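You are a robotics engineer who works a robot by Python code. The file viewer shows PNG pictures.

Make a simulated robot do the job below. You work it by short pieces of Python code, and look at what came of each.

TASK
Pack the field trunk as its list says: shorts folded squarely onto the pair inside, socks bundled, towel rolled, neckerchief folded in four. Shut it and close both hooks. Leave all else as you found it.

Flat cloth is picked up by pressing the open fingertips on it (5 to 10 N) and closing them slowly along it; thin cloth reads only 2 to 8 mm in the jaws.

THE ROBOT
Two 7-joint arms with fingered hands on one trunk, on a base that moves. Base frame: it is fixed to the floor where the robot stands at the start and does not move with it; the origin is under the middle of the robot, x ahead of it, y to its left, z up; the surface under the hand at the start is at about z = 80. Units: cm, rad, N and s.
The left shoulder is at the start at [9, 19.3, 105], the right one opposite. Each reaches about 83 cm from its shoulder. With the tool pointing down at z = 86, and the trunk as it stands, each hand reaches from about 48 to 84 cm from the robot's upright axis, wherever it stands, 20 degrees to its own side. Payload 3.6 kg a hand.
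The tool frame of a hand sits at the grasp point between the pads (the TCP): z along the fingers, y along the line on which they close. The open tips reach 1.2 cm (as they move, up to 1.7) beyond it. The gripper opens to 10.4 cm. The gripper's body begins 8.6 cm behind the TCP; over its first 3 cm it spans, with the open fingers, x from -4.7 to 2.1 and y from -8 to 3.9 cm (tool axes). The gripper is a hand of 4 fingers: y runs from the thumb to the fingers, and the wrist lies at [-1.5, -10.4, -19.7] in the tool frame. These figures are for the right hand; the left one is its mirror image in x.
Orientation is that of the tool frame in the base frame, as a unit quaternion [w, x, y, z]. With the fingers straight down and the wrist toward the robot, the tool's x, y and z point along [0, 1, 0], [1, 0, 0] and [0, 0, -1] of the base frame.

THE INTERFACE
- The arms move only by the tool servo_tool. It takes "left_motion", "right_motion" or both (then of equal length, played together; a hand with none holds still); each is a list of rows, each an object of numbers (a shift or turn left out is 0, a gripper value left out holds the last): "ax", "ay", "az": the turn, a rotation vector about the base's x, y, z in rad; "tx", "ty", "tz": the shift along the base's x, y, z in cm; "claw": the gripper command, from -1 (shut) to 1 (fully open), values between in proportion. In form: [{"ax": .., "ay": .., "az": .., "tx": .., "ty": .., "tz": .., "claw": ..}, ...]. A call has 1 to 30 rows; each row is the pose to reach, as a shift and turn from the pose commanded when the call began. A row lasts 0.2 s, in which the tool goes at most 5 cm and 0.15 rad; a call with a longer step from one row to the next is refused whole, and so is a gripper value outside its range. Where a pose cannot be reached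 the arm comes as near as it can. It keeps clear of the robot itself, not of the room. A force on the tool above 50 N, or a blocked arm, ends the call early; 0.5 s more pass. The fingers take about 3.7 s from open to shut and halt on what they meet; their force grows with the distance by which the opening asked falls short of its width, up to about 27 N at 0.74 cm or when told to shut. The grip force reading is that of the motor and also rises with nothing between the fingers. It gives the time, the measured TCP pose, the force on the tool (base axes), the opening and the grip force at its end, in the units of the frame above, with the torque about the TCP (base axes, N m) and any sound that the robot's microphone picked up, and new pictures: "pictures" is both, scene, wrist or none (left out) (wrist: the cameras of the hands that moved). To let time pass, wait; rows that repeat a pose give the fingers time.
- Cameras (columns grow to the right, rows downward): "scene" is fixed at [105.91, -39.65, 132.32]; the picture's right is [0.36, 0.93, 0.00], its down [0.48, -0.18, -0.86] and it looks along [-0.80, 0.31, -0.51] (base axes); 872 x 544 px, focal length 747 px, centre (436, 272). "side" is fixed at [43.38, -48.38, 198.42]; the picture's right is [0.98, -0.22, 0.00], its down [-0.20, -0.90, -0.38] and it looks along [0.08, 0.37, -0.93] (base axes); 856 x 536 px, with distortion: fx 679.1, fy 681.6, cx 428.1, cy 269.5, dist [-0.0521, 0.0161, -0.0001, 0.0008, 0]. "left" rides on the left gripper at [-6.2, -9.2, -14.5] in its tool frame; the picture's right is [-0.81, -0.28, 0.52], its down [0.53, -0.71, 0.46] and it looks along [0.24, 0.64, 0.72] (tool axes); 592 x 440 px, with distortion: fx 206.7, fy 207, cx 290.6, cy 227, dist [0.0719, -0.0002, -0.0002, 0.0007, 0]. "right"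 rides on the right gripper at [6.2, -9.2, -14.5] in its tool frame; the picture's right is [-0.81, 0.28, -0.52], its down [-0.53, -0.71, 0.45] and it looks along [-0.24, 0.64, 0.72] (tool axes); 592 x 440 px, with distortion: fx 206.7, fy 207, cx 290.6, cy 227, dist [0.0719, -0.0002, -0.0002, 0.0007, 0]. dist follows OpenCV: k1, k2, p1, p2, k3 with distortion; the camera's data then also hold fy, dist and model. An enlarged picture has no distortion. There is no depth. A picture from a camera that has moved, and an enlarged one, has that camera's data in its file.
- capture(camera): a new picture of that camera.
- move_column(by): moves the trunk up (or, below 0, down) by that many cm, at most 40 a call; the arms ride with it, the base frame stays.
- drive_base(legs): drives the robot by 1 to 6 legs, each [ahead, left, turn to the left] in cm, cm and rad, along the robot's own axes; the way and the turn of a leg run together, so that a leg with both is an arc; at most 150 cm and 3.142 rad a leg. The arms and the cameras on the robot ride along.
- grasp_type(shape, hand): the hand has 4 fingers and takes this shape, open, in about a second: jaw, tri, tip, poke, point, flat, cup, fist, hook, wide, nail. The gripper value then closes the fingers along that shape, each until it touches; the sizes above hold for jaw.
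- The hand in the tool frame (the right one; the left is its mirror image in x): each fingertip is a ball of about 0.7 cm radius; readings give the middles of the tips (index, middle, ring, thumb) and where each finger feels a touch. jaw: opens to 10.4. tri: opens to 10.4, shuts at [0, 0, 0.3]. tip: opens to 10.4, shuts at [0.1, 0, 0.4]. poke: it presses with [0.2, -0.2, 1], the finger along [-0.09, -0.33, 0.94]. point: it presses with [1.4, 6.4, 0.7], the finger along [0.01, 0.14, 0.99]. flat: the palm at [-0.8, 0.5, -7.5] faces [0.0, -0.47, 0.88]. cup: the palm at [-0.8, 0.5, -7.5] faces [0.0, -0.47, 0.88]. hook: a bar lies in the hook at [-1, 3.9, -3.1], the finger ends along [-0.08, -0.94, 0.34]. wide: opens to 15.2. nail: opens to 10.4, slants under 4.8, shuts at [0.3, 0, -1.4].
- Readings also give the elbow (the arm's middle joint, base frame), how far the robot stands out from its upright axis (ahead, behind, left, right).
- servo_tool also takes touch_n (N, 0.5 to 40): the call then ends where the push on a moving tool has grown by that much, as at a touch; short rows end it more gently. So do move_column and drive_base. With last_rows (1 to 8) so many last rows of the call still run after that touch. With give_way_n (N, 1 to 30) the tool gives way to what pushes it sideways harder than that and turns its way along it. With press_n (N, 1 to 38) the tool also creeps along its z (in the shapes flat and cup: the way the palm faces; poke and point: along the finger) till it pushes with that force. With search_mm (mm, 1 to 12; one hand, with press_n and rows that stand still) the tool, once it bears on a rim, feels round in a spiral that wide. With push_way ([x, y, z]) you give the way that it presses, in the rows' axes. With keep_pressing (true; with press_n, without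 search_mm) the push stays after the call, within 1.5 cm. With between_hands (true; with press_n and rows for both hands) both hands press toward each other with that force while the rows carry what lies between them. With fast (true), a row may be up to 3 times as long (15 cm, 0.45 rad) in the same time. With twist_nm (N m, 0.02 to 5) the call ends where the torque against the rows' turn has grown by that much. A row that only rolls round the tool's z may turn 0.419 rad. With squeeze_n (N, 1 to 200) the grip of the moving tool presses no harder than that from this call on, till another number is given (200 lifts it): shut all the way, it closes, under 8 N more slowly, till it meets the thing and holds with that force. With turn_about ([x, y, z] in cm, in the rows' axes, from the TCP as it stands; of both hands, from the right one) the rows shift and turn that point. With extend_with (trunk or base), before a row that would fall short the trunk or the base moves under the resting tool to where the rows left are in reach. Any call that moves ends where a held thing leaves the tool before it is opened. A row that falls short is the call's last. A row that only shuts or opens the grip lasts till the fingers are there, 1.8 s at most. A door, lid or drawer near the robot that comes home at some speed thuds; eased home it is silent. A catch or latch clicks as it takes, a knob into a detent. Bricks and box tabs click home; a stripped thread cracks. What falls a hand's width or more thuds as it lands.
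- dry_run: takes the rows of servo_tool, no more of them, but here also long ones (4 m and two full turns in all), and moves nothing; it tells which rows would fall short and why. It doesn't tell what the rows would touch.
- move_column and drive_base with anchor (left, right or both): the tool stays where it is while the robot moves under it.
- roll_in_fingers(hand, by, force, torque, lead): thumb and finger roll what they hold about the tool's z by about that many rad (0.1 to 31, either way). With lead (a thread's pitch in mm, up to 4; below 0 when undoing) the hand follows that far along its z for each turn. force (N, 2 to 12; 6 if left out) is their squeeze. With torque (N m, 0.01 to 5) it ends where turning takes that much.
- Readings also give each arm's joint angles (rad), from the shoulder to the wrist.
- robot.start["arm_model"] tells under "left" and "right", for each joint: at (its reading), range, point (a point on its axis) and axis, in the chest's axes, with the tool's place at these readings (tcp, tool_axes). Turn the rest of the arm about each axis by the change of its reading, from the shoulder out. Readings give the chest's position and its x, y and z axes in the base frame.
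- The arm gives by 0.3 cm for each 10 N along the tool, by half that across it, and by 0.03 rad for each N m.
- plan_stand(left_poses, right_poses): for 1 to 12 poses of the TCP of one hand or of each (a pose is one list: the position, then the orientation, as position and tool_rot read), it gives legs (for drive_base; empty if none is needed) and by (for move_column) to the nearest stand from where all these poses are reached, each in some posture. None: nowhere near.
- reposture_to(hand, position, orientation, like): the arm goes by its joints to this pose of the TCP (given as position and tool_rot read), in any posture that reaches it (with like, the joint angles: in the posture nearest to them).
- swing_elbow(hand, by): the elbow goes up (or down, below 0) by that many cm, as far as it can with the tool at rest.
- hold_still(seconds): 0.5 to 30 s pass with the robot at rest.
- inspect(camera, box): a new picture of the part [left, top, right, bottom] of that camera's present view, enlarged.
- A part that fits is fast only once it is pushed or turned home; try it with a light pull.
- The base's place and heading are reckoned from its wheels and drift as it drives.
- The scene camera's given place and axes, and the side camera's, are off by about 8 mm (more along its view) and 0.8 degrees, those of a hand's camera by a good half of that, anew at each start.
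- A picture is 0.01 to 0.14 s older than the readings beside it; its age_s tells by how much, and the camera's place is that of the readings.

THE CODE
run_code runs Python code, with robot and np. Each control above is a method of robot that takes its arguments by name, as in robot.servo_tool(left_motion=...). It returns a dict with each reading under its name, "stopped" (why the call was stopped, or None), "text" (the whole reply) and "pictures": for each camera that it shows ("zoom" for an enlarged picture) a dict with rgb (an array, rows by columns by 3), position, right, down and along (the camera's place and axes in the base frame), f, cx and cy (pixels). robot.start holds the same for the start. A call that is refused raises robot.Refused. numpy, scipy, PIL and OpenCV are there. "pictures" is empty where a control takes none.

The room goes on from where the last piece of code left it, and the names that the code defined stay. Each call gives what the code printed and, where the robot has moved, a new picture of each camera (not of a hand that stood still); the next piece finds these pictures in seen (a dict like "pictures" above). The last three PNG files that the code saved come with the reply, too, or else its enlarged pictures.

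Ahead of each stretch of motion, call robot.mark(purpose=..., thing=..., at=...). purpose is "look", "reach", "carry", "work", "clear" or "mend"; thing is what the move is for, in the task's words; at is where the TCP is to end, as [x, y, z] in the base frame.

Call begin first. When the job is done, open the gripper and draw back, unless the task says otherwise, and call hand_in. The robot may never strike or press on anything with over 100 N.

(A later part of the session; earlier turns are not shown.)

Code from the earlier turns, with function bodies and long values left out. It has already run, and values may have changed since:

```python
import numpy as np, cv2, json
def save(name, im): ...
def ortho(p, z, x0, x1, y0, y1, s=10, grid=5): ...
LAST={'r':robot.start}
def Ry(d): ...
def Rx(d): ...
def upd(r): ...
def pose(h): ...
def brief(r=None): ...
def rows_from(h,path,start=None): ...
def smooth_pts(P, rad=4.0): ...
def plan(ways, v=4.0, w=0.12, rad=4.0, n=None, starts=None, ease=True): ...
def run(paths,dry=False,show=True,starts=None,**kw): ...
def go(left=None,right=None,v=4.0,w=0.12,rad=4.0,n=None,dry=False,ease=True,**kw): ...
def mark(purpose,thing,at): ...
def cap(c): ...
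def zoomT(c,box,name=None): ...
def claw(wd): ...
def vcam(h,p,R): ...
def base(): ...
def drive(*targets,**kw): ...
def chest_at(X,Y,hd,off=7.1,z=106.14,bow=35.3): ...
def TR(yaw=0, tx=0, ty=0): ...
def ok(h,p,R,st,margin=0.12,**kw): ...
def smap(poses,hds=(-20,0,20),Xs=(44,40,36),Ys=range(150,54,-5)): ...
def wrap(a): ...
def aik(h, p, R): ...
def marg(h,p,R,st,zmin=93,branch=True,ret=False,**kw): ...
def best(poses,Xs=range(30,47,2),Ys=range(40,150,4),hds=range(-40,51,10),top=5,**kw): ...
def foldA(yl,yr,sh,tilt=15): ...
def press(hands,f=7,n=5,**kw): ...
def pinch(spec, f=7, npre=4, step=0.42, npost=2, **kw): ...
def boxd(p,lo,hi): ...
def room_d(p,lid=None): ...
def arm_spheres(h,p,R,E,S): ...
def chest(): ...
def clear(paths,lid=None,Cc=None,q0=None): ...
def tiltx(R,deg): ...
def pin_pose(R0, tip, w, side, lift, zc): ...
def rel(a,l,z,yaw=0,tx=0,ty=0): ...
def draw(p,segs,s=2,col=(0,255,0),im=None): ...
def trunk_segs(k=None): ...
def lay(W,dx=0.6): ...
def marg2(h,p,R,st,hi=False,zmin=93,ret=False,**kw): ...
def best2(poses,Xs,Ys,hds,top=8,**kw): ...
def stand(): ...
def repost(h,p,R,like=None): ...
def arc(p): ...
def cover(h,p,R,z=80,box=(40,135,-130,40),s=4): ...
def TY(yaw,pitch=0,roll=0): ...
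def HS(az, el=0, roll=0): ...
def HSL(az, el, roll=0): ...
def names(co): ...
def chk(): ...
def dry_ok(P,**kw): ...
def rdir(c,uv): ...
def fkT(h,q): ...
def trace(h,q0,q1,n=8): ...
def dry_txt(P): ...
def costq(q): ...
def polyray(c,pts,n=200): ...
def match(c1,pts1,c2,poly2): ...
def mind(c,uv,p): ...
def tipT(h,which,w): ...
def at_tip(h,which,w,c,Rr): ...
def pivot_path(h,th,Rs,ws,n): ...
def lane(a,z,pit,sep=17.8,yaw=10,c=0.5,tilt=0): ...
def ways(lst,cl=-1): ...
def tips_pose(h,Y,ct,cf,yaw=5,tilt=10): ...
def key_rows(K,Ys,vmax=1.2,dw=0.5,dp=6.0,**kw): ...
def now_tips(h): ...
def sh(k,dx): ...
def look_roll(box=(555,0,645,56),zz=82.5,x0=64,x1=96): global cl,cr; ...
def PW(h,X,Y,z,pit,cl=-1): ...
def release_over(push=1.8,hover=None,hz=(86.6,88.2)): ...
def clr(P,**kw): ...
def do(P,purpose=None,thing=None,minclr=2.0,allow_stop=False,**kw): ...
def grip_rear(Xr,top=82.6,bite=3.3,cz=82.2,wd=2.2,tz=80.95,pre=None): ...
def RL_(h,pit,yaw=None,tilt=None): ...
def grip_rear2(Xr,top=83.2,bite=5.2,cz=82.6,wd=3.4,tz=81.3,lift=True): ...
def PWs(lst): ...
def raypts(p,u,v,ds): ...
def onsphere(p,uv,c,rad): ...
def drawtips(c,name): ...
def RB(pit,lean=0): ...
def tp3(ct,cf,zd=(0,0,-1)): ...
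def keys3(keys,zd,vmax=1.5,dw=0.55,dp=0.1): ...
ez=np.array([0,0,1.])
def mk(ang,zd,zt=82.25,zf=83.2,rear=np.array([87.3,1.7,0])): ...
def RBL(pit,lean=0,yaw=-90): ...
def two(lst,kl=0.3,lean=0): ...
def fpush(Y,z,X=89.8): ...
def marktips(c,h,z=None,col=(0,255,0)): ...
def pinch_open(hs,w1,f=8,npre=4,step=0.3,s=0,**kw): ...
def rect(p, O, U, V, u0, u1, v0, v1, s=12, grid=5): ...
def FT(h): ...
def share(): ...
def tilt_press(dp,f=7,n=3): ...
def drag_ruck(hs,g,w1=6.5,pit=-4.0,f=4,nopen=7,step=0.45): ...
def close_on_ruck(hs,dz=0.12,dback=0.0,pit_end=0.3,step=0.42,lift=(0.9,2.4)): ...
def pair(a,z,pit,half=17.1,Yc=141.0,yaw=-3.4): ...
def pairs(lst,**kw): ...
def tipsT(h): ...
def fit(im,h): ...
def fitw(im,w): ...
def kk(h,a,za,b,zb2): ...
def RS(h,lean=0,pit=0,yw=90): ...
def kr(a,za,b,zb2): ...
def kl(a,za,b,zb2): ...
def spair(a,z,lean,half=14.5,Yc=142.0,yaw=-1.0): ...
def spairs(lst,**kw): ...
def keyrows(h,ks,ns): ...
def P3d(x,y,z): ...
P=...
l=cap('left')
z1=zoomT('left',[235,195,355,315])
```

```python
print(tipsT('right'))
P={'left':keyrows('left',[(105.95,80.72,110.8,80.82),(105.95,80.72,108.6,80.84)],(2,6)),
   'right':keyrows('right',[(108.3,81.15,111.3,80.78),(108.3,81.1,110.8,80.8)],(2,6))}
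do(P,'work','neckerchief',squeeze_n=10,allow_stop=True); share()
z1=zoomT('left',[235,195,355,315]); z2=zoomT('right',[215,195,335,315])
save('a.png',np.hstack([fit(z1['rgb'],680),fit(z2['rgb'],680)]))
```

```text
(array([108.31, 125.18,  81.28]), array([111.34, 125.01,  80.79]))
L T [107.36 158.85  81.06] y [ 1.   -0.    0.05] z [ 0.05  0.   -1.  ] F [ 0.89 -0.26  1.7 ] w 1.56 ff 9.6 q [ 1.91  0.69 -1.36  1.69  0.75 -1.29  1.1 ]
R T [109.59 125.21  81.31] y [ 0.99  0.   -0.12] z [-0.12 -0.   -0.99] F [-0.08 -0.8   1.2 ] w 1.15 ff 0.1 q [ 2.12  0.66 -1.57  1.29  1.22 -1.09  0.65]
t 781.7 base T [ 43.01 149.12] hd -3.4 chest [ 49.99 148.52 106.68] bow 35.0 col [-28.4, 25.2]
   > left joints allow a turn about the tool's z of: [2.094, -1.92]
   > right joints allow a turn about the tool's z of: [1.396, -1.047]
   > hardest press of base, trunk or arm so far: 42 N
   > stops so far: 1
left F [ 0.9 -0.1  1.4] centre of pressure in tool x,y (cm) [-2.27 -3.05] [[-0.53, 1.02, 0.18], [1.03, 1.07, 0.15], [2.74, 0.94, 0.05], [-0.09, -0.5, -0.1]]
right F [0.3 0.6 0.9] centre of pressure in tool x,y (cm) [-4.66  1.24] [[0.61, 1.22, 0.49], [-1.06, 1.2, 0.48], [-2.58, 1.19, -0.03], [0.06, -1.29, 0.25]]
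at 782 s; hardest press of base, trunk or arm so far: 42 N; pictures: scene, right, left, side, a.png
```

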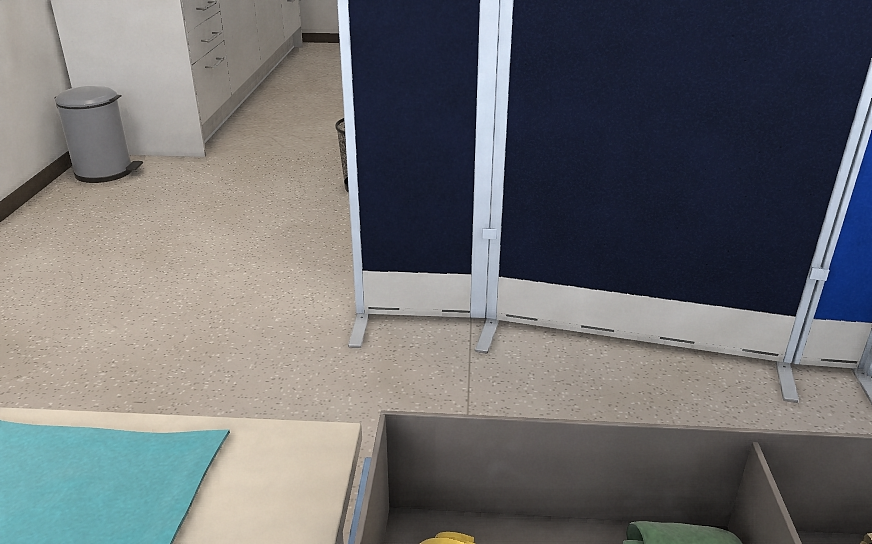

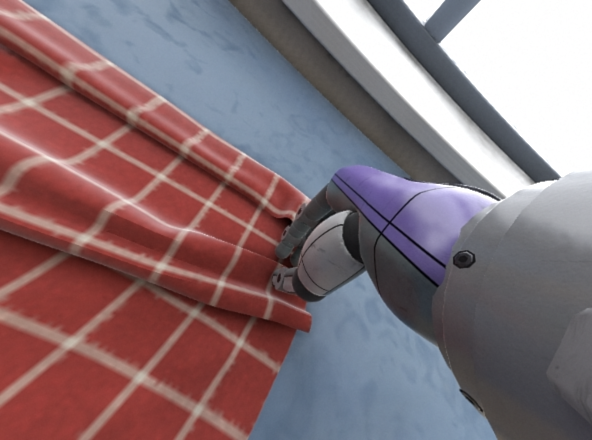

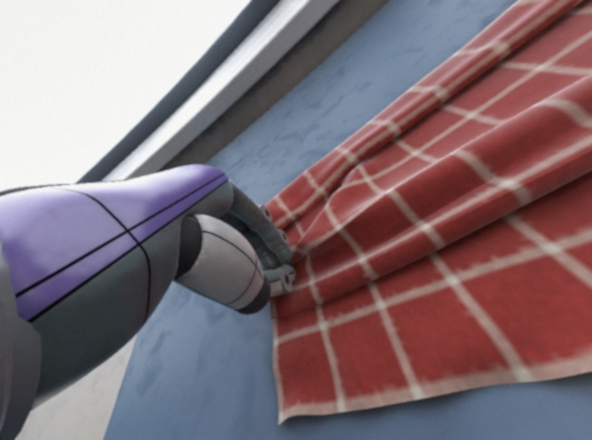

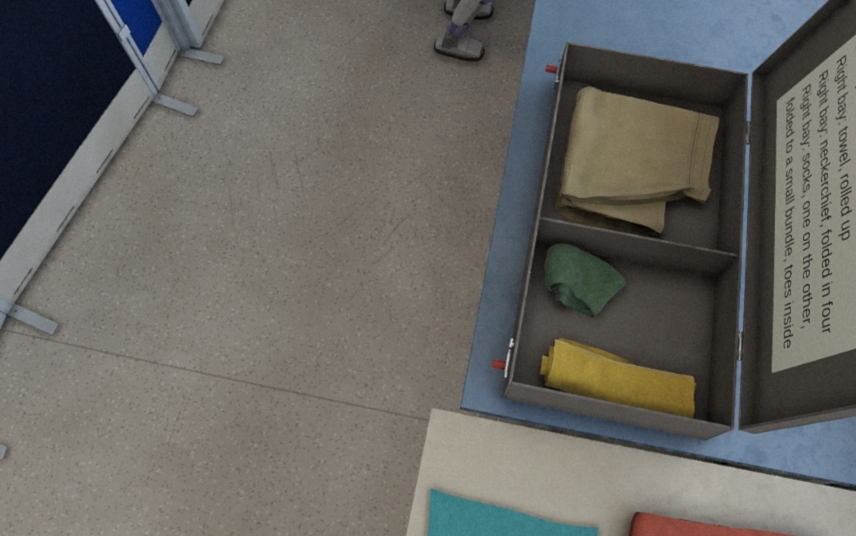

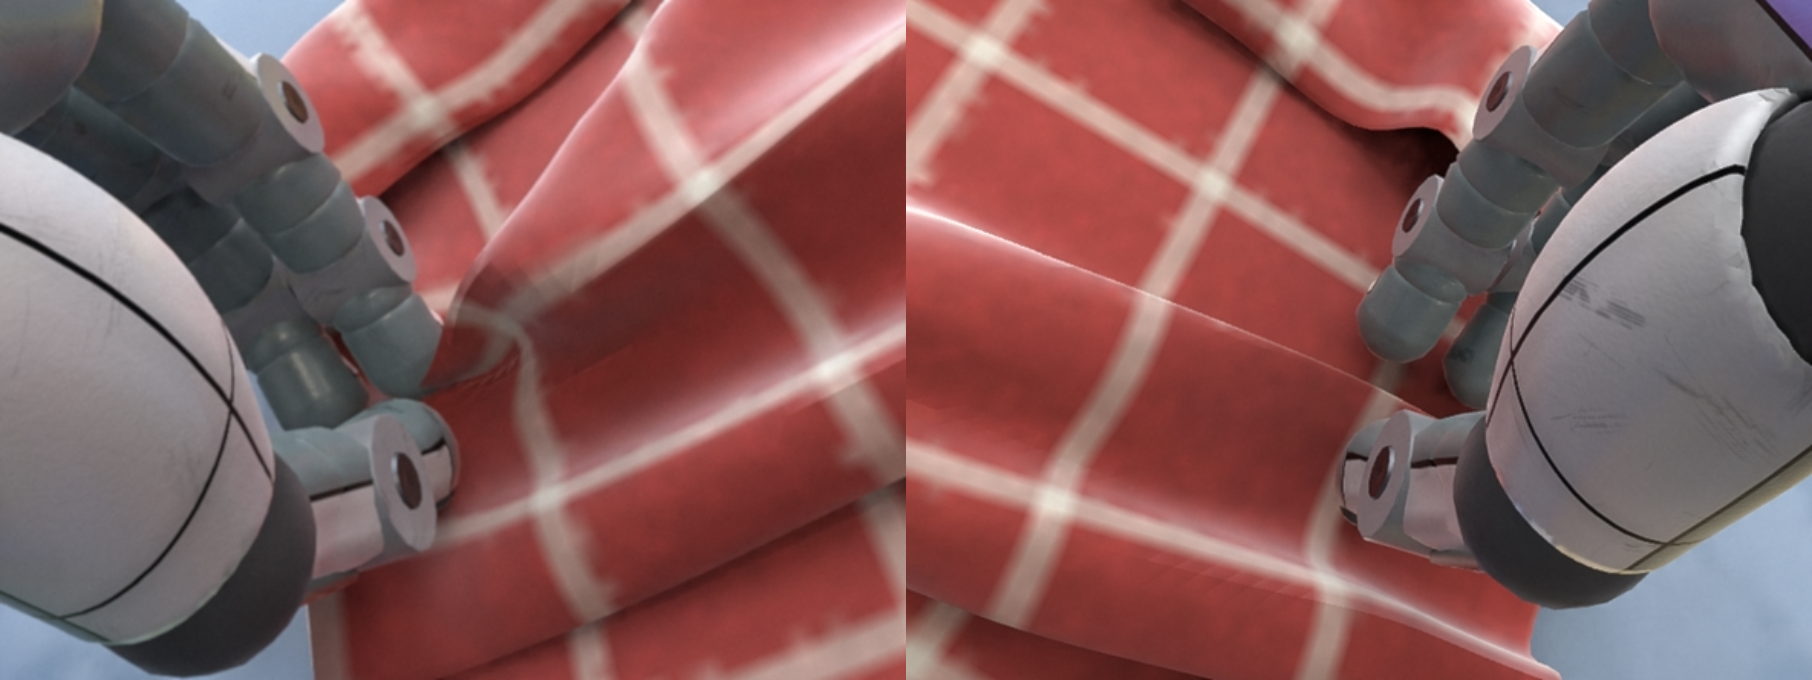

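```python
P={}
p,Rr=pose('left'); Rk=TY(0,1.5)
P['left']=[(p,Rk,claw(1.2)),(p,Rk,claw(1.2)),(p,Rk,-1),(p+ez*0.03,Rk,-1),(p+ez*0.1,Rk,-1),(p+ez*0.9,Rk,-1),(p+ez*2.2,Rk,-1),(p+ez*3.2,Rk,-1)]
p,Rr=pose('right'); p=p+np.array([-0.15,0,-0.2]); Rk=TY(0,0)
P['right']=[(p+ez*0.08,TY(0,-3.5),claw(1.2)),(p,Rk,claw(1.2)),(p,Rk,-1),(p+ez*0.03,Rk,-1),(p+ez*0.1,Rk,-1),(p+ez*0.9,Rk,-1),(p+ez*2.2,Rk,-1),(p+ez*3.2,Rk,-1)]
do(P,'work','neckerchief',squeeze_n=10,allow_stop=True); print(LAST['r']['left_fingertips'],LAST['r']['right_fingertips'])
z1=zoomT('left',[225,175,405,355]); z2=zoomT('right',[170,175,350,355])
save('a.png',np.hstack([fit(z1['rgb'],680),fit(z2['rgb'],680)]))
```

```text
L T [107.28 158.89  84.12] y [1.   0.01 0.02] z [ 0.02  0.   -1.  ] F [ 0.36 -0.06 -0.9 ] w 0.5 ff 9.9 q [ 1.98  0.68 -1.34  1.69  0.84 -1.35  1.08]
R T [109.44 125.24  84.29] y [ 1.  0. -0.] z [-0.  0. -1.] F [-0.18 -1.29 -0.3 ] w 0.0 ff 10.3 q [ 2.13  0.74 -1.54  1.45  1.11 -1.06  0.76]
t 785.1 base T [ 43.01 149.13] hd -3.4 chest [ 50.02 148.53 106.65] bow 35.1 col [-28.4, 25.2]
   > left joints allow a turn about the tool's z of: [1.92, -1.92]
   > right joints allow a turn about the tool's z of: [1.745, -1.396]
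   > hardest press of base, trunk or arm so far: 42 N
   > stops so far: 1
[[-0.55, 0.93, 0.38], [1.12, 0.55, 0.27], [2.77, 0.42, 0.02], [-0.02, -0.38, 0.02]] [[0.65, -0.12, 0.28], [-1.22, 0.35, 0.39], [-2.74, 0.05, 0.0], [-0.3, -0.51, 0.25]]
at 786 s; hardest press of base, trunk or arm so far: 42 N; pictures: scene, right, left, side, a.png
```

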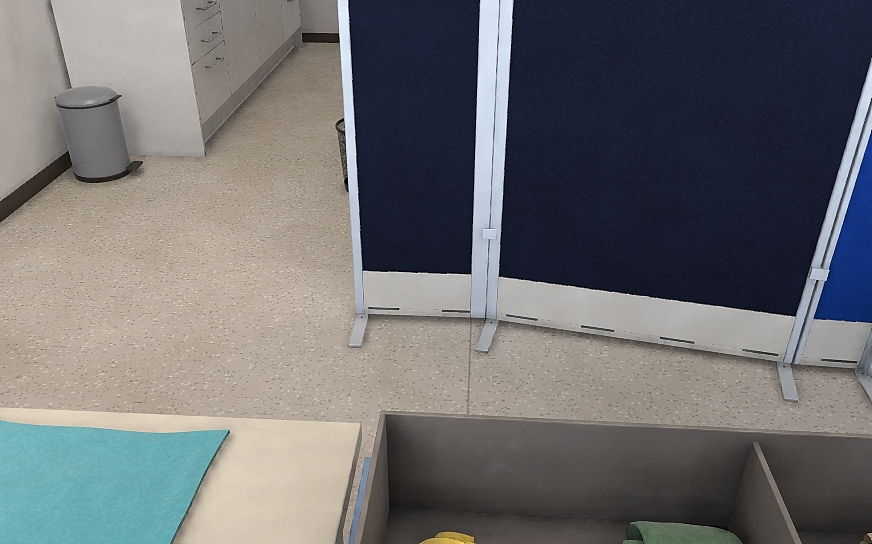

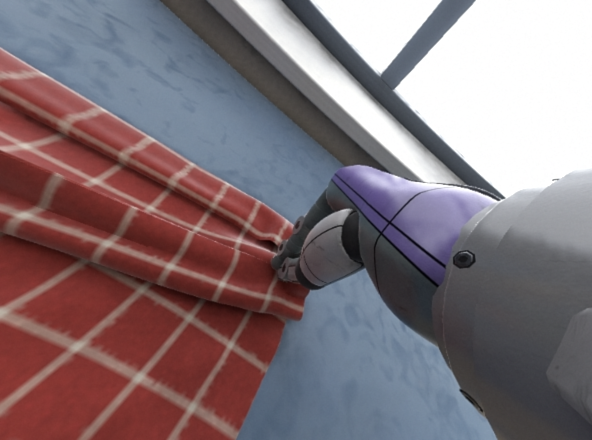

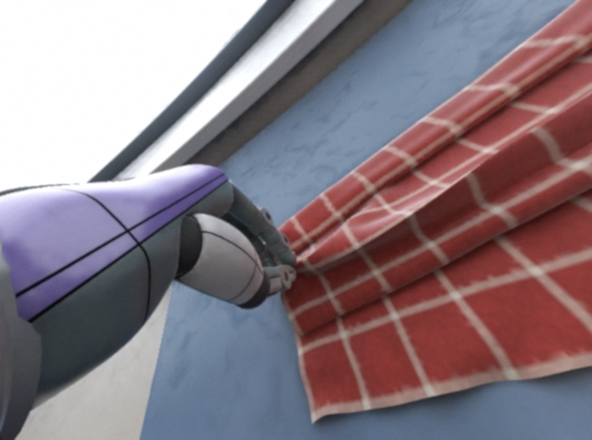

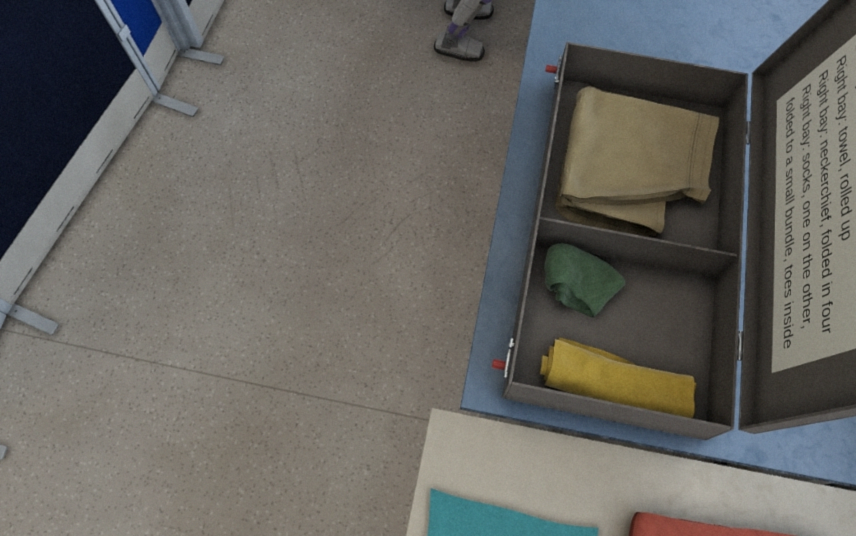

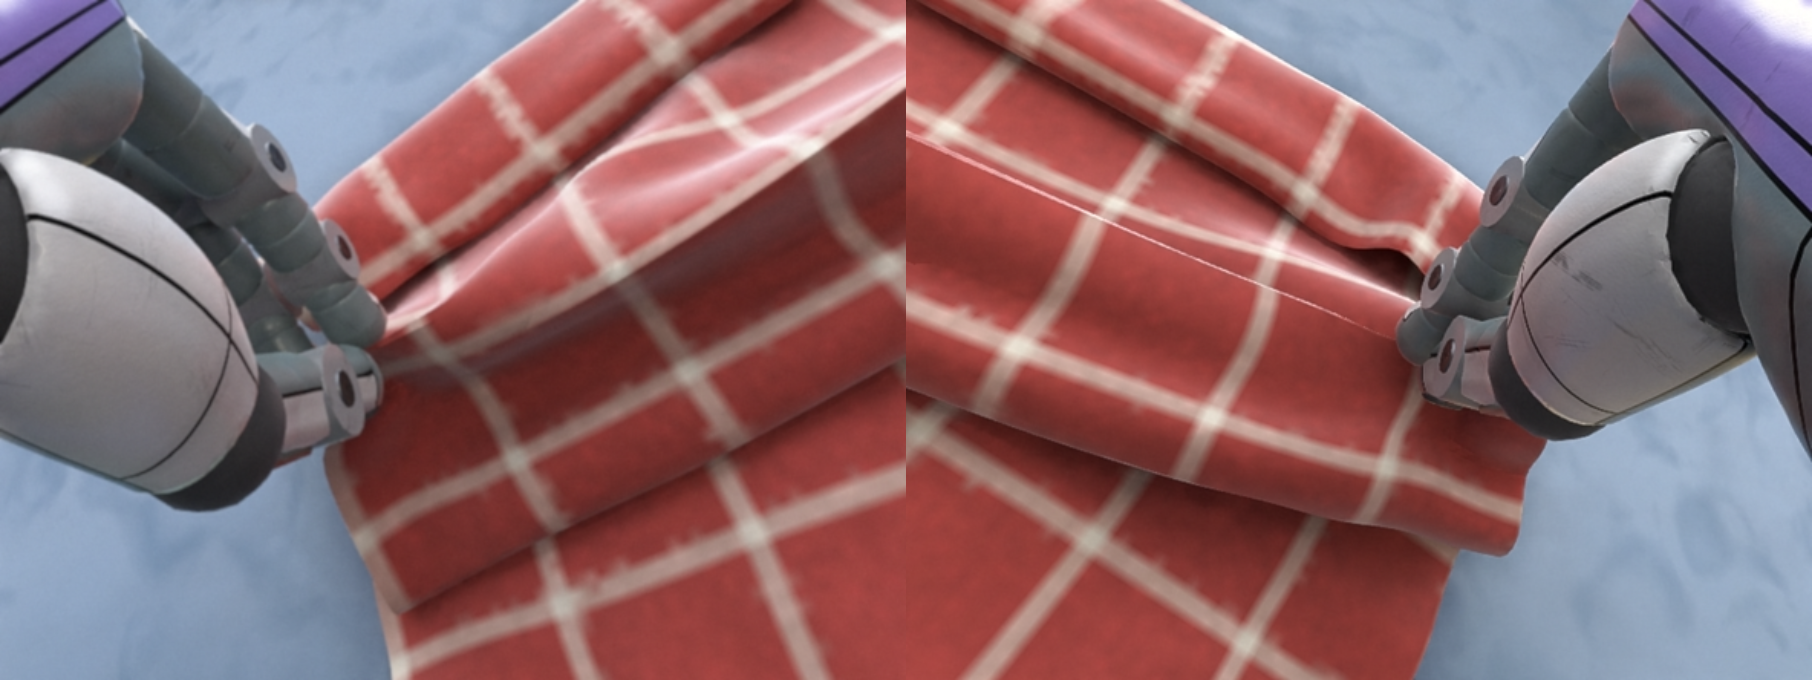

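```python
for X,z,pits in [(83,102,(-20,-10,0)),(86,101,(-20,-10,0)),(89,99,(-20,-10,0)),(95,93,(-25,-15)),(100,104,(0,15,25)),(104,83,(-25,-20))]:
    print(X,z,[(pit,[marg2(h,pp[0],pp[1],stand()) for h,pp in zip(('left','right'),pair(X,z,pit,half=16.85,Yc=142,yaw=0))]) for pit in pits])
def hp(a,z,pit,half=16.8,Yc=142.0,yaw=0.0):
    u=np.array([np.cos(np.radians(yaw)),np.sin(np.radians(yaw)),0]); v=np.array([-u[1],u[0],0]); c=np.array([100,Yc,z],float)+u*(a-100)
    return (c+v*half,TY(yaw,pit),-1),(c-v*half,TY(yaw,pit),-1)
def hps(lst,**kw):
    W=[hp(*x,**kw) for x in lst]; return {'left':[w[0] for w in W],'right':[w[1] for w in W]}
W=hps([(108.0,91,2)],yaw=2.5); W2=hps([(106,99,8),(101,104.5,15)],yaw=0)
P=plan({h:W[h]+W2[h] for h in W},v=2.0,rad=4); print(len(P['left']))
do(P,'work','neckerchief',allow_stop=True)
z1=zoomT('left',[235,215,592,440]); z2=zoomT('right',[0,215,357,440])
save('a.png',np.hstack([fit(z1['rgb'],560),fit(z2['rgb'],560)]))
```

```text
83 102 [(-20, [0.27, 0.25]), (-10, [0.26, 0.26]), (0, [0.12, 0.11])]
86 101 [(-20, [0.29, 0.27]), (-10, [0.32, 0.33]), (0, [0.19, 0.18])]
89 99 [(-20, [0.33, 0.36]), (-10, [0.36, 0.4]), (0, [0.25, 0.25])]
95 93 [(-25, [0.46, 0.45]), (-15, [0.48, 0.51])]
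100 104 [(0, [0.4, 0.48]), (15, [0.45, 0.5]), (25, [0.36, 0.36])]
104 83 [(-25, [0.67, 0.67]), (-20, [0.67, 0.7])]
14
L T [101.07 158.79 104.54] y [ 0.97 -0.    0.26] z [ 0.26 -0.   -0.97] F [-0.01 -0.22 -0.7 ] w 0.5 ff 10.3 q [ 2.29  0.76 -1.18  2.01  0.97 -1.66  1.15]
R T [101.03 125.22 104.47] y [ 0.97 -0.    0.26] z [ 0.26 -0.   -0.97] F [ 0.35 -1.49 -0.8 ] w 0.0 ff 10.8 q [ 2.44  0.99 -1.39  1.94  1.14 -1.32  0.92]
t 789.9 base T [ 43.01 149.12] hd -3.4 chest [ 50.01 148.53 106.73] bow 35.0 col [-28.4, 25.2]
   > left joints allow a turn about the tool's z of: [3.491, -2.443]
   > right joints allow a turn about the tool's z of: [2.793, -2.443]
   > hardest press of base, trunk or arm so far: 42 N
   > stops so far: 1
at 791 s; hardest press of base, trunk or arm so far: 42 N; pictures: scene, right, left, side, a.png
```

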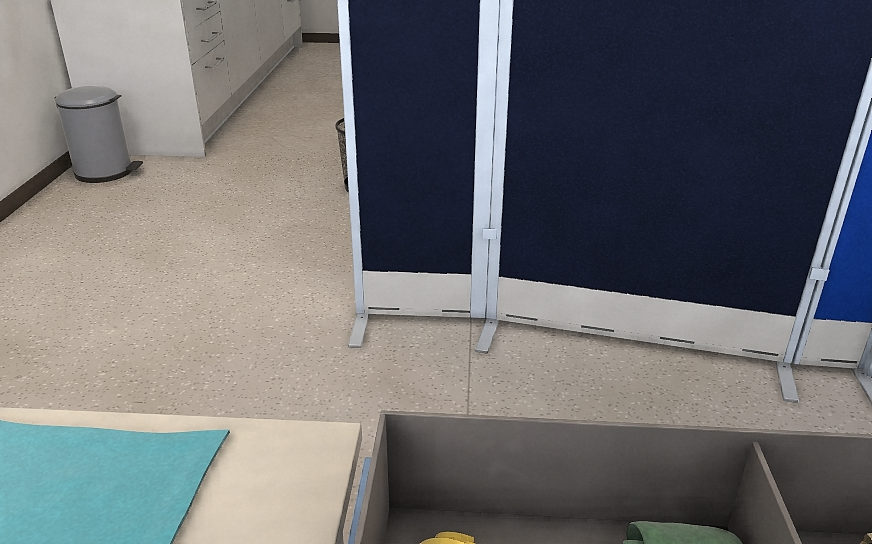

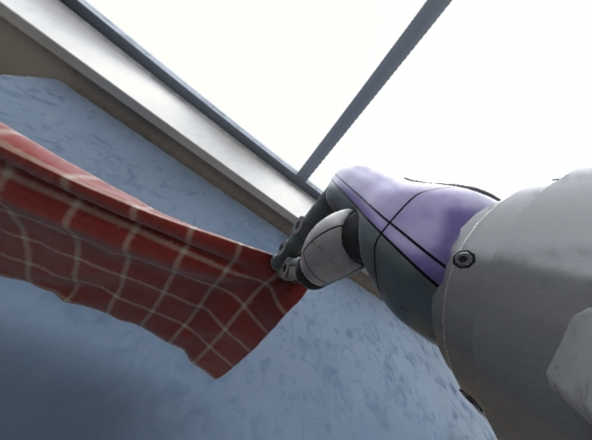

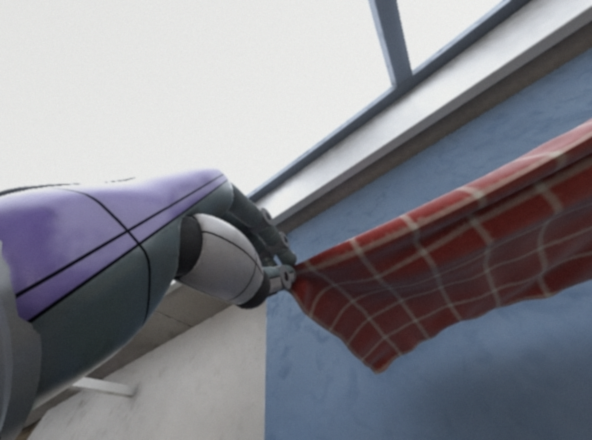

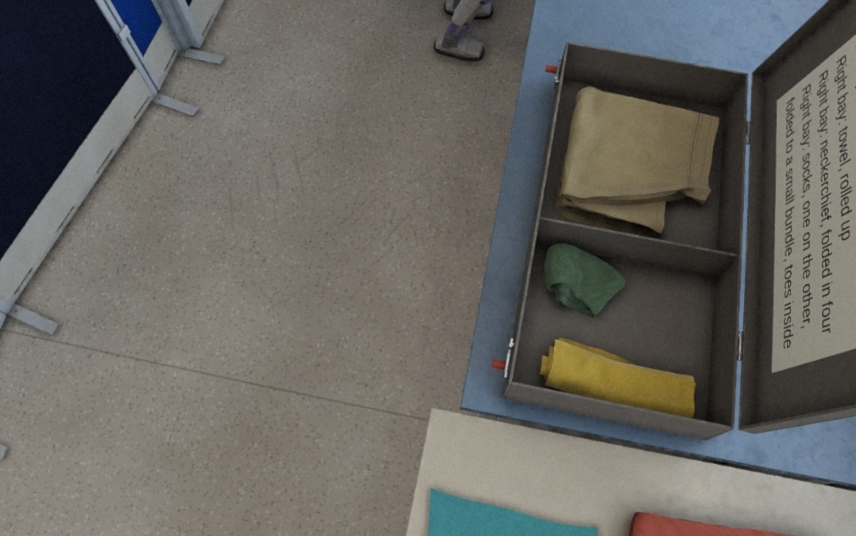

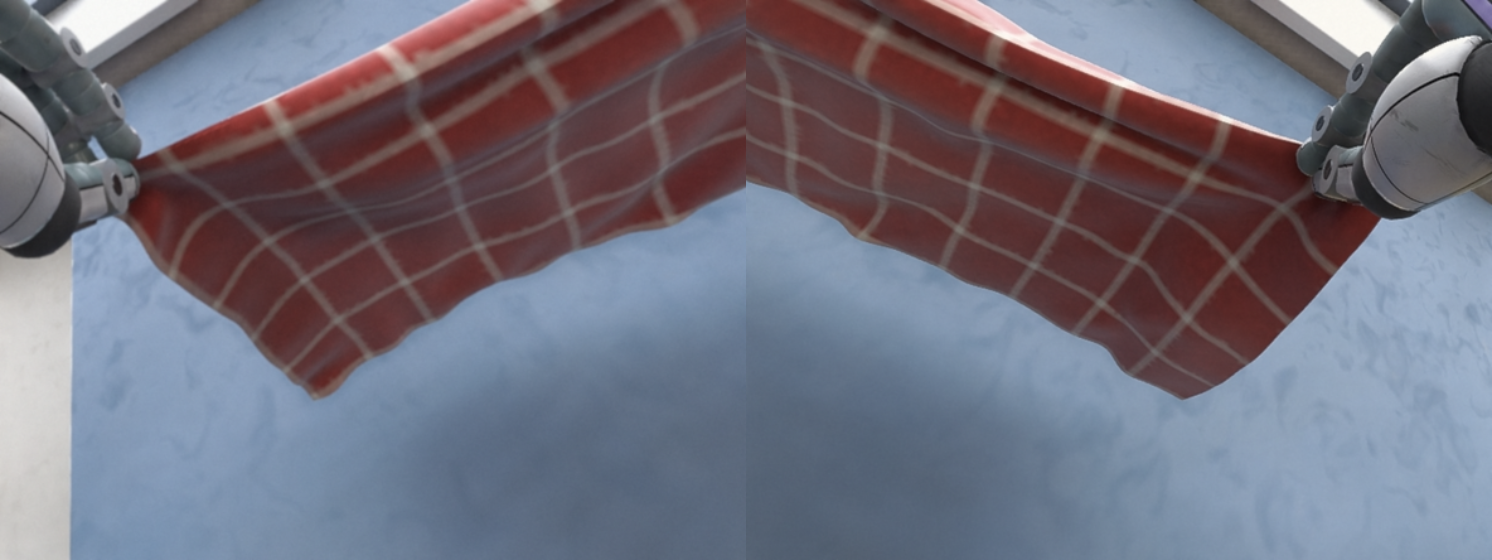

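```python
z1=zoomT('left',[335,325,425,392]); z2=zoomT('right',[160,320,270,400])
save('a.png',np.hstack([fit(z1['rgb'],600),fit(z2['rgb'],600)]))
```

```text
at 795 s; hardest press of base, trunk or arm so far: 42 N; pictures: a.png
```

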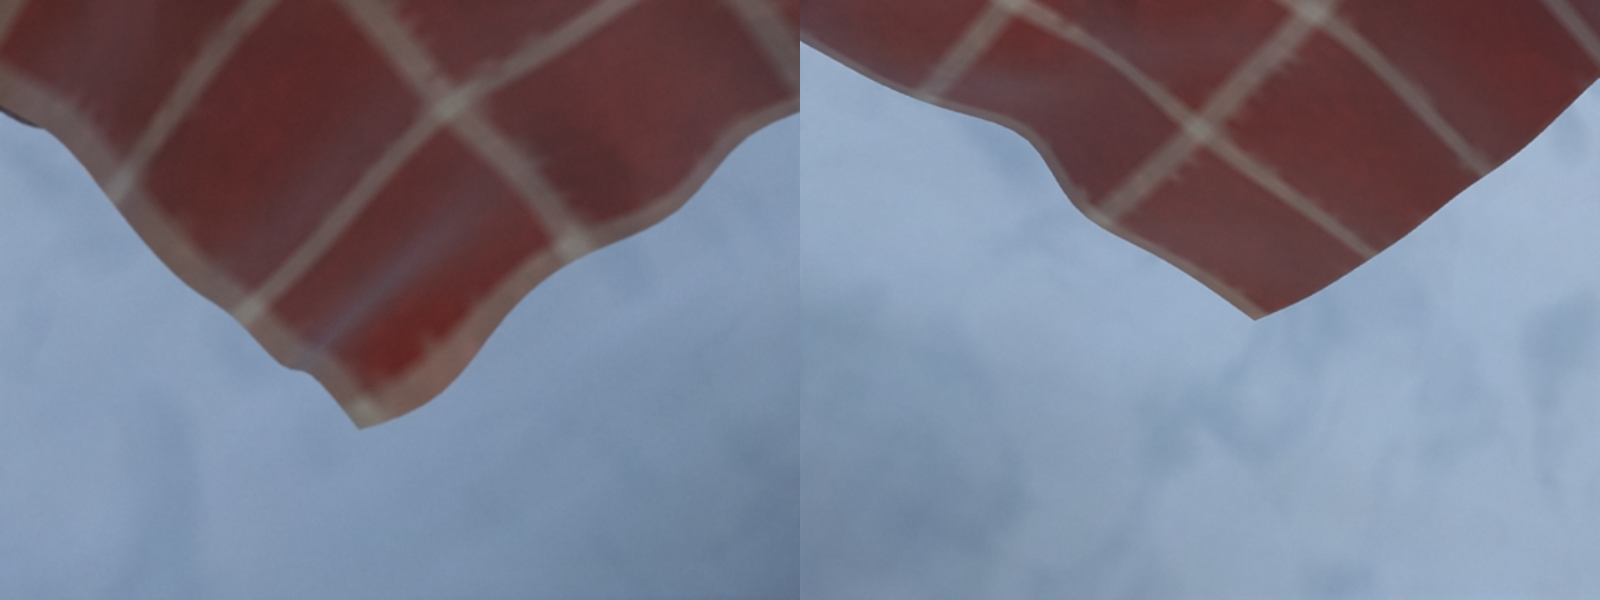

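```python
P=plan(hps([(90,104.5,0),(81.5,103.6,-12)]),v=2.4,rad=3)
do(P,'work','neckerchief',allow_stop=True)
P=plan(hps([(85.5,100.6,-14),(90,97.6,-16),(94.5,93.6,-17)]),v=1.5,rad=3)
do(P,'work','neckerchief',allow_stop=True)
l=cap('left'); r_=cap('right')
save('b.png',np.hstack([ortho(l,80.5,76,104,136,168,s=24,grid=2),ortho(r_,80.5,76,104,116,148,s=24,grid=2)]))
```

```text
L T [ 81.48 158.81 103.66] y [ 0.98  0.   -0.21] z [-0.21 -0.   -0.98] F [ 0.34 -0.51 -1.2 ] w 0.5 ff 10.3 q [ 2.55  0.82 -1.19  2.27  1.75 -1.88  1.51]
R T [ 81.48 125.17 103.58] y [ 0.98  0.   -0.21] z [-0.21  0.   -0.98] F [-0.59 -1.37  0.2 ] w 0.0 ff 10.0 q [ 2.59  1.16 -1.28  2.22  1.74 -1.76  1.03]
t 801.0 base T [ 43.01 149.12] hd -3.4 chest [ 50.01 148.51 106.72] bow 35.0 col [-28.4, 25.2]
   > left joints allow a turn about the tool's z of: [3.316, -1.047]
   > right joints allow a turn about the tool's z of: [0.873, -2.618]
   > hardest press of base, trunk or arm so far: 42 N
   > stops so far: 1
L T [ 94.48 158.75  93.54] y [ 0.96 -0.   -0.29] z [-0.29  0.01 -0.96] F [ 0.36 -0.06 -0.8 ] w 0.5 ff 9.9 q [ 2.36  0.77 -1.47  1.91  1.44 -1.62  1.19]
R T [ 94.54 125.19  93.58] y [ 0.96  0.   -0.29] z [-0.29  0.   -0.96] F [-0.7  -0.87 -0.2 ] w 0.0 ff 10.6 q [ 2.37  0.95 -1.5   1.83  1.48 -1.52  0.82]
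t 804.6 base T [ 43.01 149.12] hd -3.4 chest [ 50.02 148.52 106.66] bow 35.1 col [-28.4, 25.2]
   > left joints allow a turn about the tool's z of: [2.443, -2.094]
   > right joints allow a turn about the tool's z of: [2.094, -1.92]
   > hardest press of base, trunk or arm so far: 42 N
   > stops so far: 1
at 805 s; hardest press of base, trunk or arm so far: 42 N; pictures: scene, right, left, side, b.png
```

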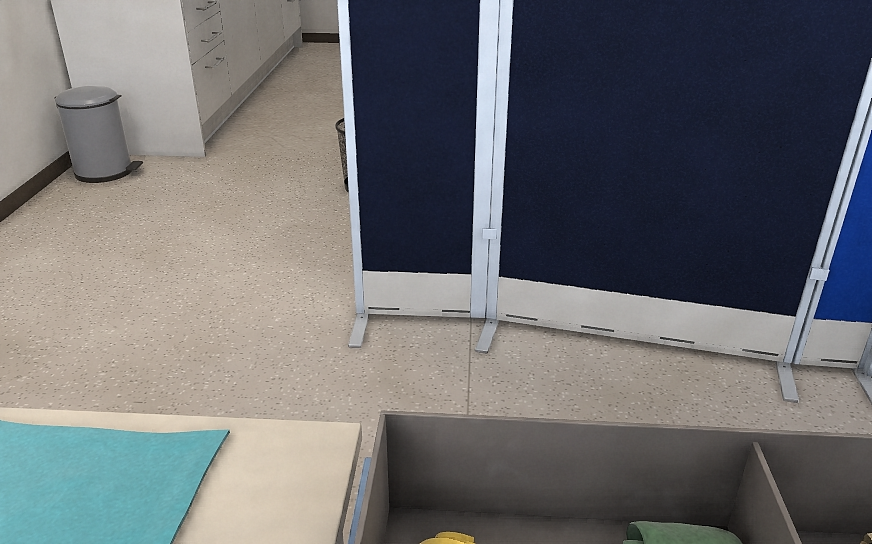

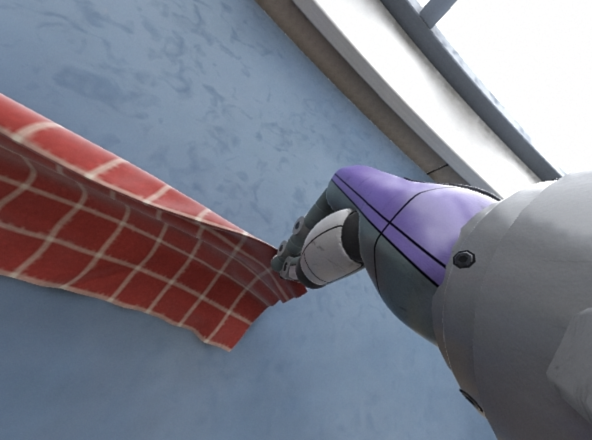

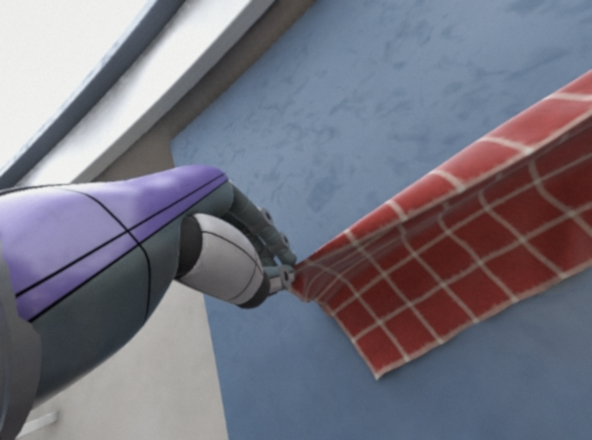

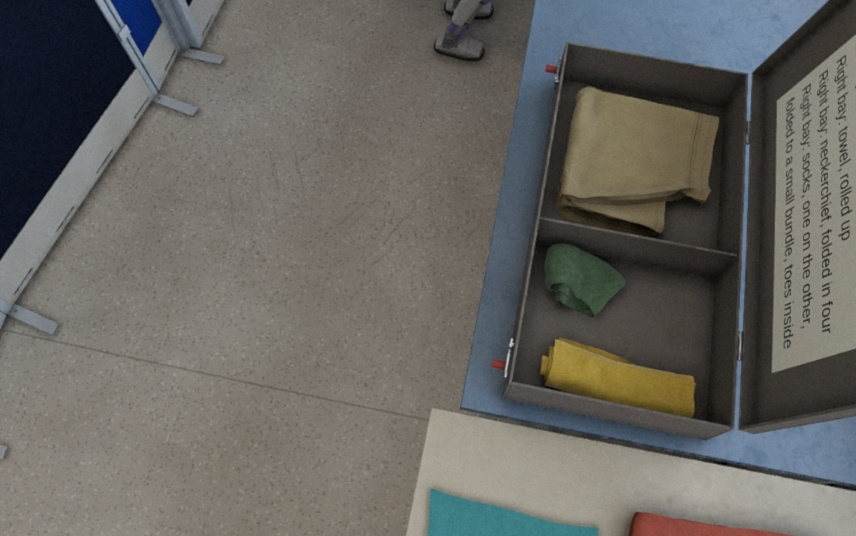

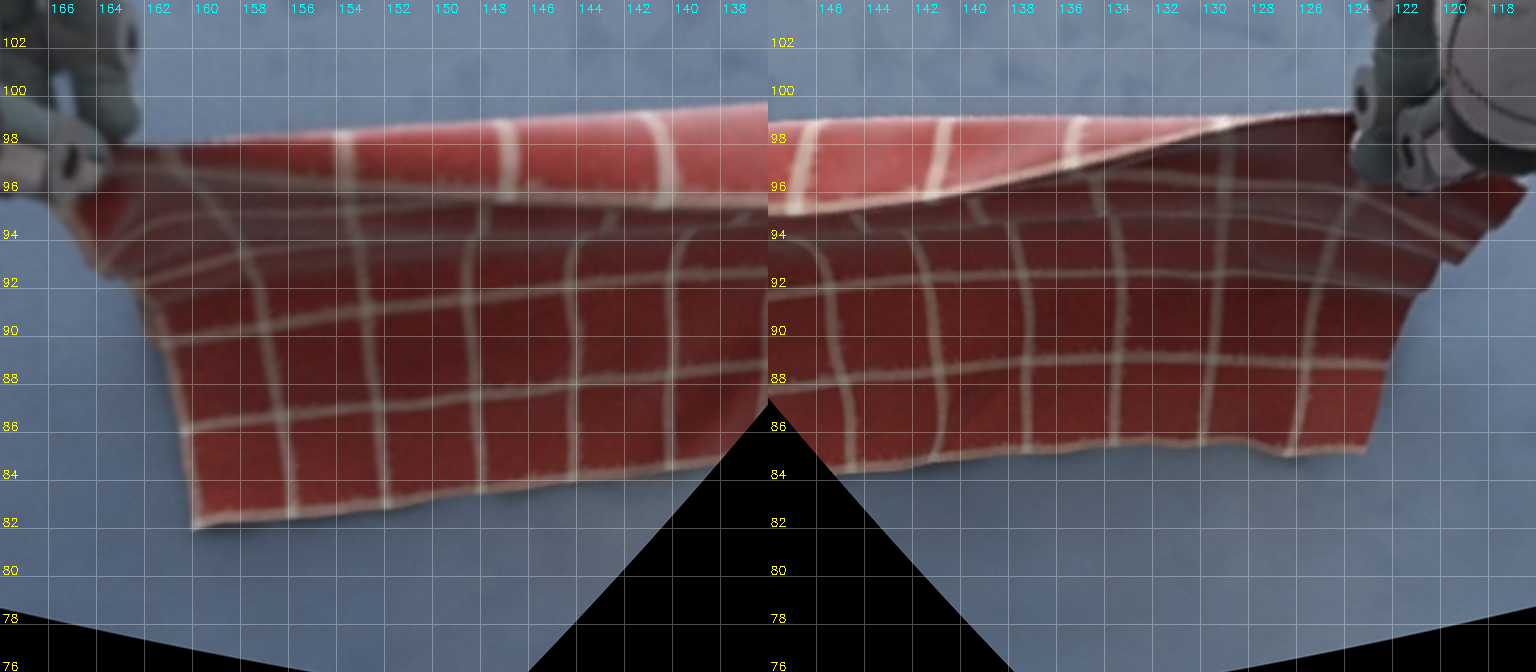

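```python
P=plan(hps([(99.5,88.8,-19),(103.5,84.5,-20),(106.3,82.3,-20)]),v=1.5,rad=3)
do(P,'work','neckerchief',allow_stop=True)
l=cap('left'); r_=cap('right')
save('b.png',np.hstack([ortho(l,80.5,86,114,136,168,s=24,grid=2),ortho(r_,80.5,86,114,116,148,s=24,grid=2)]))
```

```text
L T [106.33 158.8   82.29] y [ 0.94  0.   -0.34] z [-0.34 -0.   -0.94] F [ 0.17 -0.36 -0.9 ] w 0.5 ff 10.0 q [ 2.14  0.55 -1.54  1.32  1.31 -1.37  0.86]
R T [106.28 125.22  82.31] y [ 0.94 -0.   -0.35] z [-0.35 -0.   -0.94] F [-0.39 -0.84 -0.3 ] w 0.0 ff 10.1 q [ 2.14  0.61 -1.54  1.18  1.39 -1.31  0.53]
t 808.0 base T [ 43.01 149.12] hd -3.4 chest [ 49.98 148.51 106.87] bow 35.0 col [-28.4, 25.2]
   > left joints allow a turn about the tool's z of: [1.396, -1.222]
   > right joints allow a turn about the tool's z of: [1.396, -0.873]
   > hardest press of base, trunk or arm so far: 42 N
   > stops so far: 1
at 808 s; hardest press of base, trunk or arm so far: 42 N; pictures: scene, right, left, side, b.png
```

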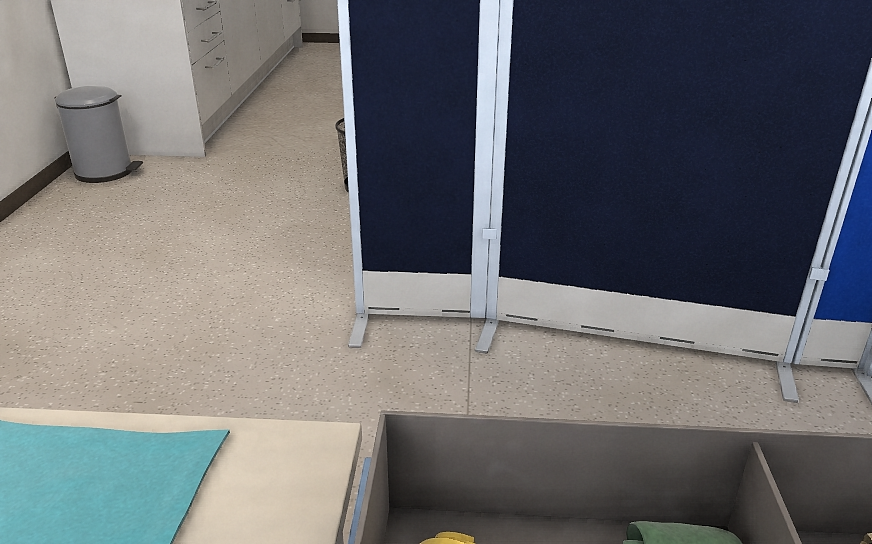

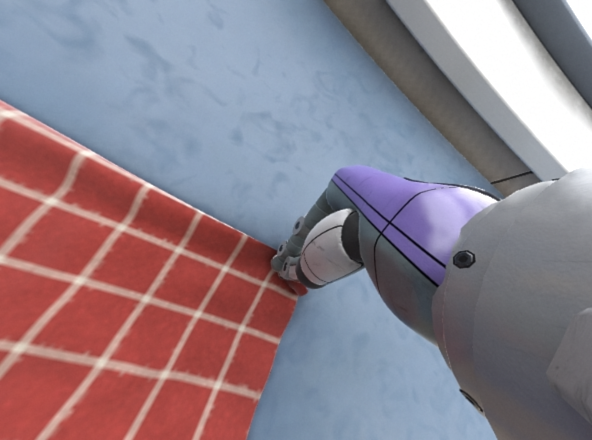

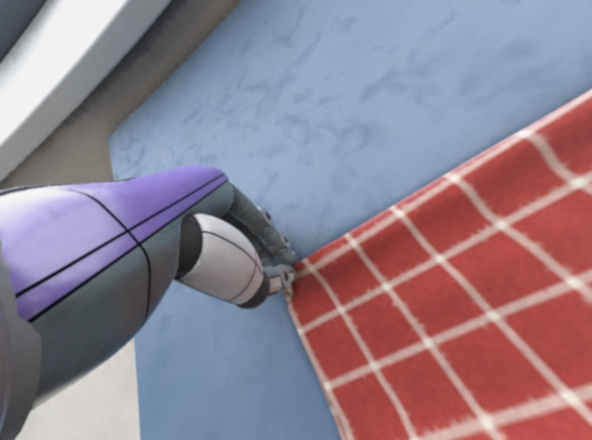

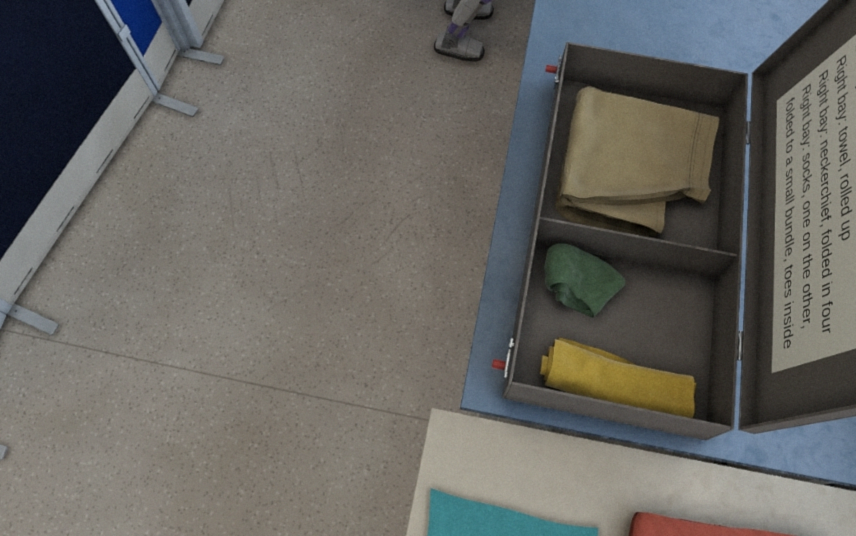

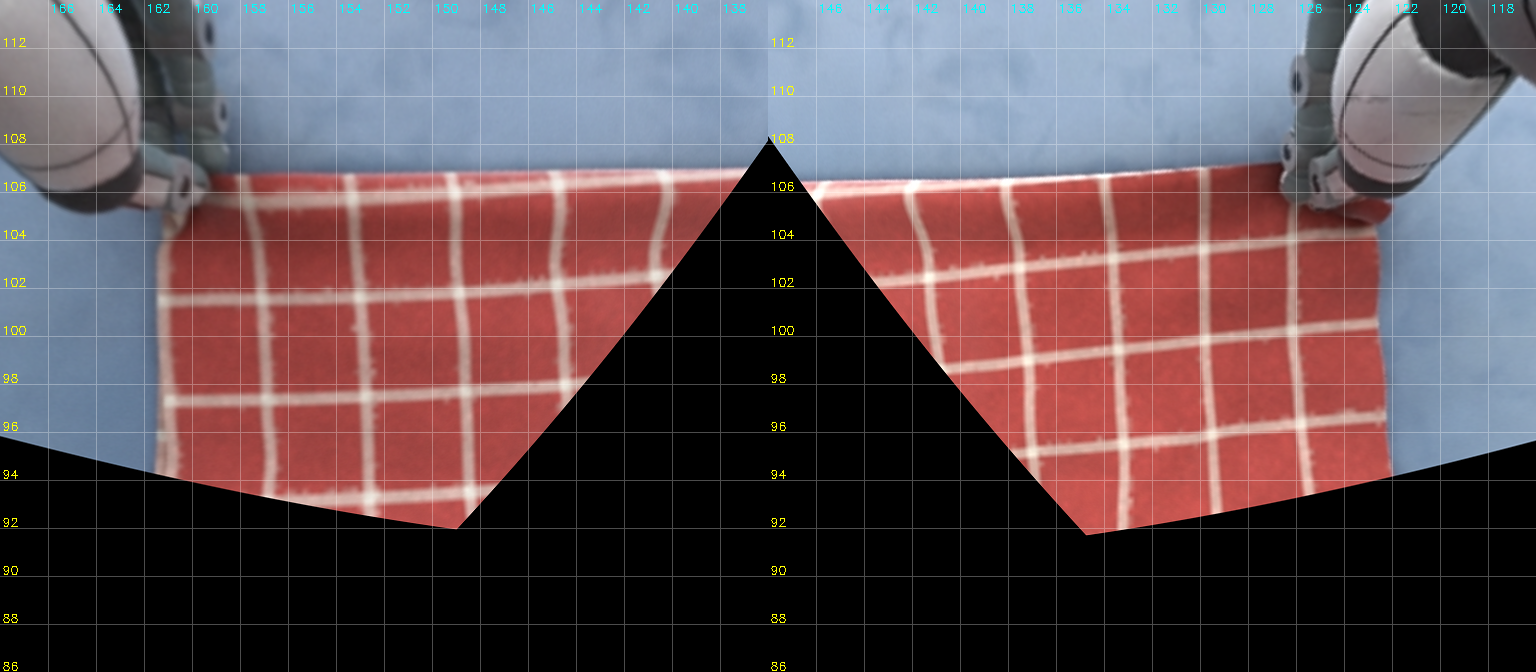

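```python
ub0=np.array([1.,0,0])
Prel={}
for h in ('left','right'):
    ct,cf=tipsT(h); p,Rr=pose(h); ct[1]=p[1]
    rows=[]
    for s_ in np.linspace(0,1,7)[1:]:
        wk=0.5+3.0*s_; Rk=TY(0,-20+12*s_)
        c=ct+ub0*0.6*s_+ez*0.35*s_
        rows.append((c-Rk@np.array([0,-(wk/2+0.7),0.25]),Rk,claw(wk)))
    Prel[h]=rows
st={h:(Prel[h][-1][0],Prel[h][-1][1]) for h in Prel}
W={'left':[(st['left'][0]+ez*5,TY(-5,-4),claw(5)),([98,153,91],TY(-47,0),claw(6.5)),([90.0,144.0,88],TY(-88,0),claw(6.5))],
   'right':[(st['right'][0]+ez*5,TY(5,-4),claw(5)),([104.5,131,91],TY(46,0),claw(6.5)),([103.3,140,88],TY(92,0),claw(6.5))]}
P2=plan(W,v=3.5,w=0.13,starts=st)
P={h:Prel[h]+P2[h] for h in Prel}
do(P,'reach','neckerchief',allow_stop=True)
l=cap('left'); r_=cap('right')
o1=ortho(l,80.5,80,112,116,166,s=16,grid=2); o2=ortho(r_,80.5,80,112,116,166,s=16,grid=2)
save('b.png',np.vstack([o1,o2]))
```

```text
L T [ 89.99 144.    88.06] y [ 0.03 -1.   -0.  ] z [-0.  0. -1.] F [-0.04  0.09 -0.9 ] w 6.55 ff 0.0 q [ 2.12  0.6  -1.42  1.85  1.71 -1.07 -0.27]
R T [103.26 140.01  87.98] y [-0.04  1.   -0.  ] z [-0.01 -0.   -1.  ] F [ 0.83 -1.82 -0.4 ] w 6.31 ff 0.2 q [ 2.09  0.42 -1.3   1.06  1.94 -1.41 -1.05]
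t 812.9 base T [ 43.01 149.12] hd -3.4 chest [ 50.01 148.51 106.75] bow 35.0 col [-28.4, 25.2]
   > left joints allow a turn about the tool's z of: [2.793, -3.665]
   > right joints allow a turn about the tool's z of: [2.269, -0.524]
   > hardest press of base, trunk or arm so far: 42 N
   > stops so far: 1
at 813 s; hardest press of base, trunk or arm so far: 42 N; pictures: scene, right, left, side, b.png
```

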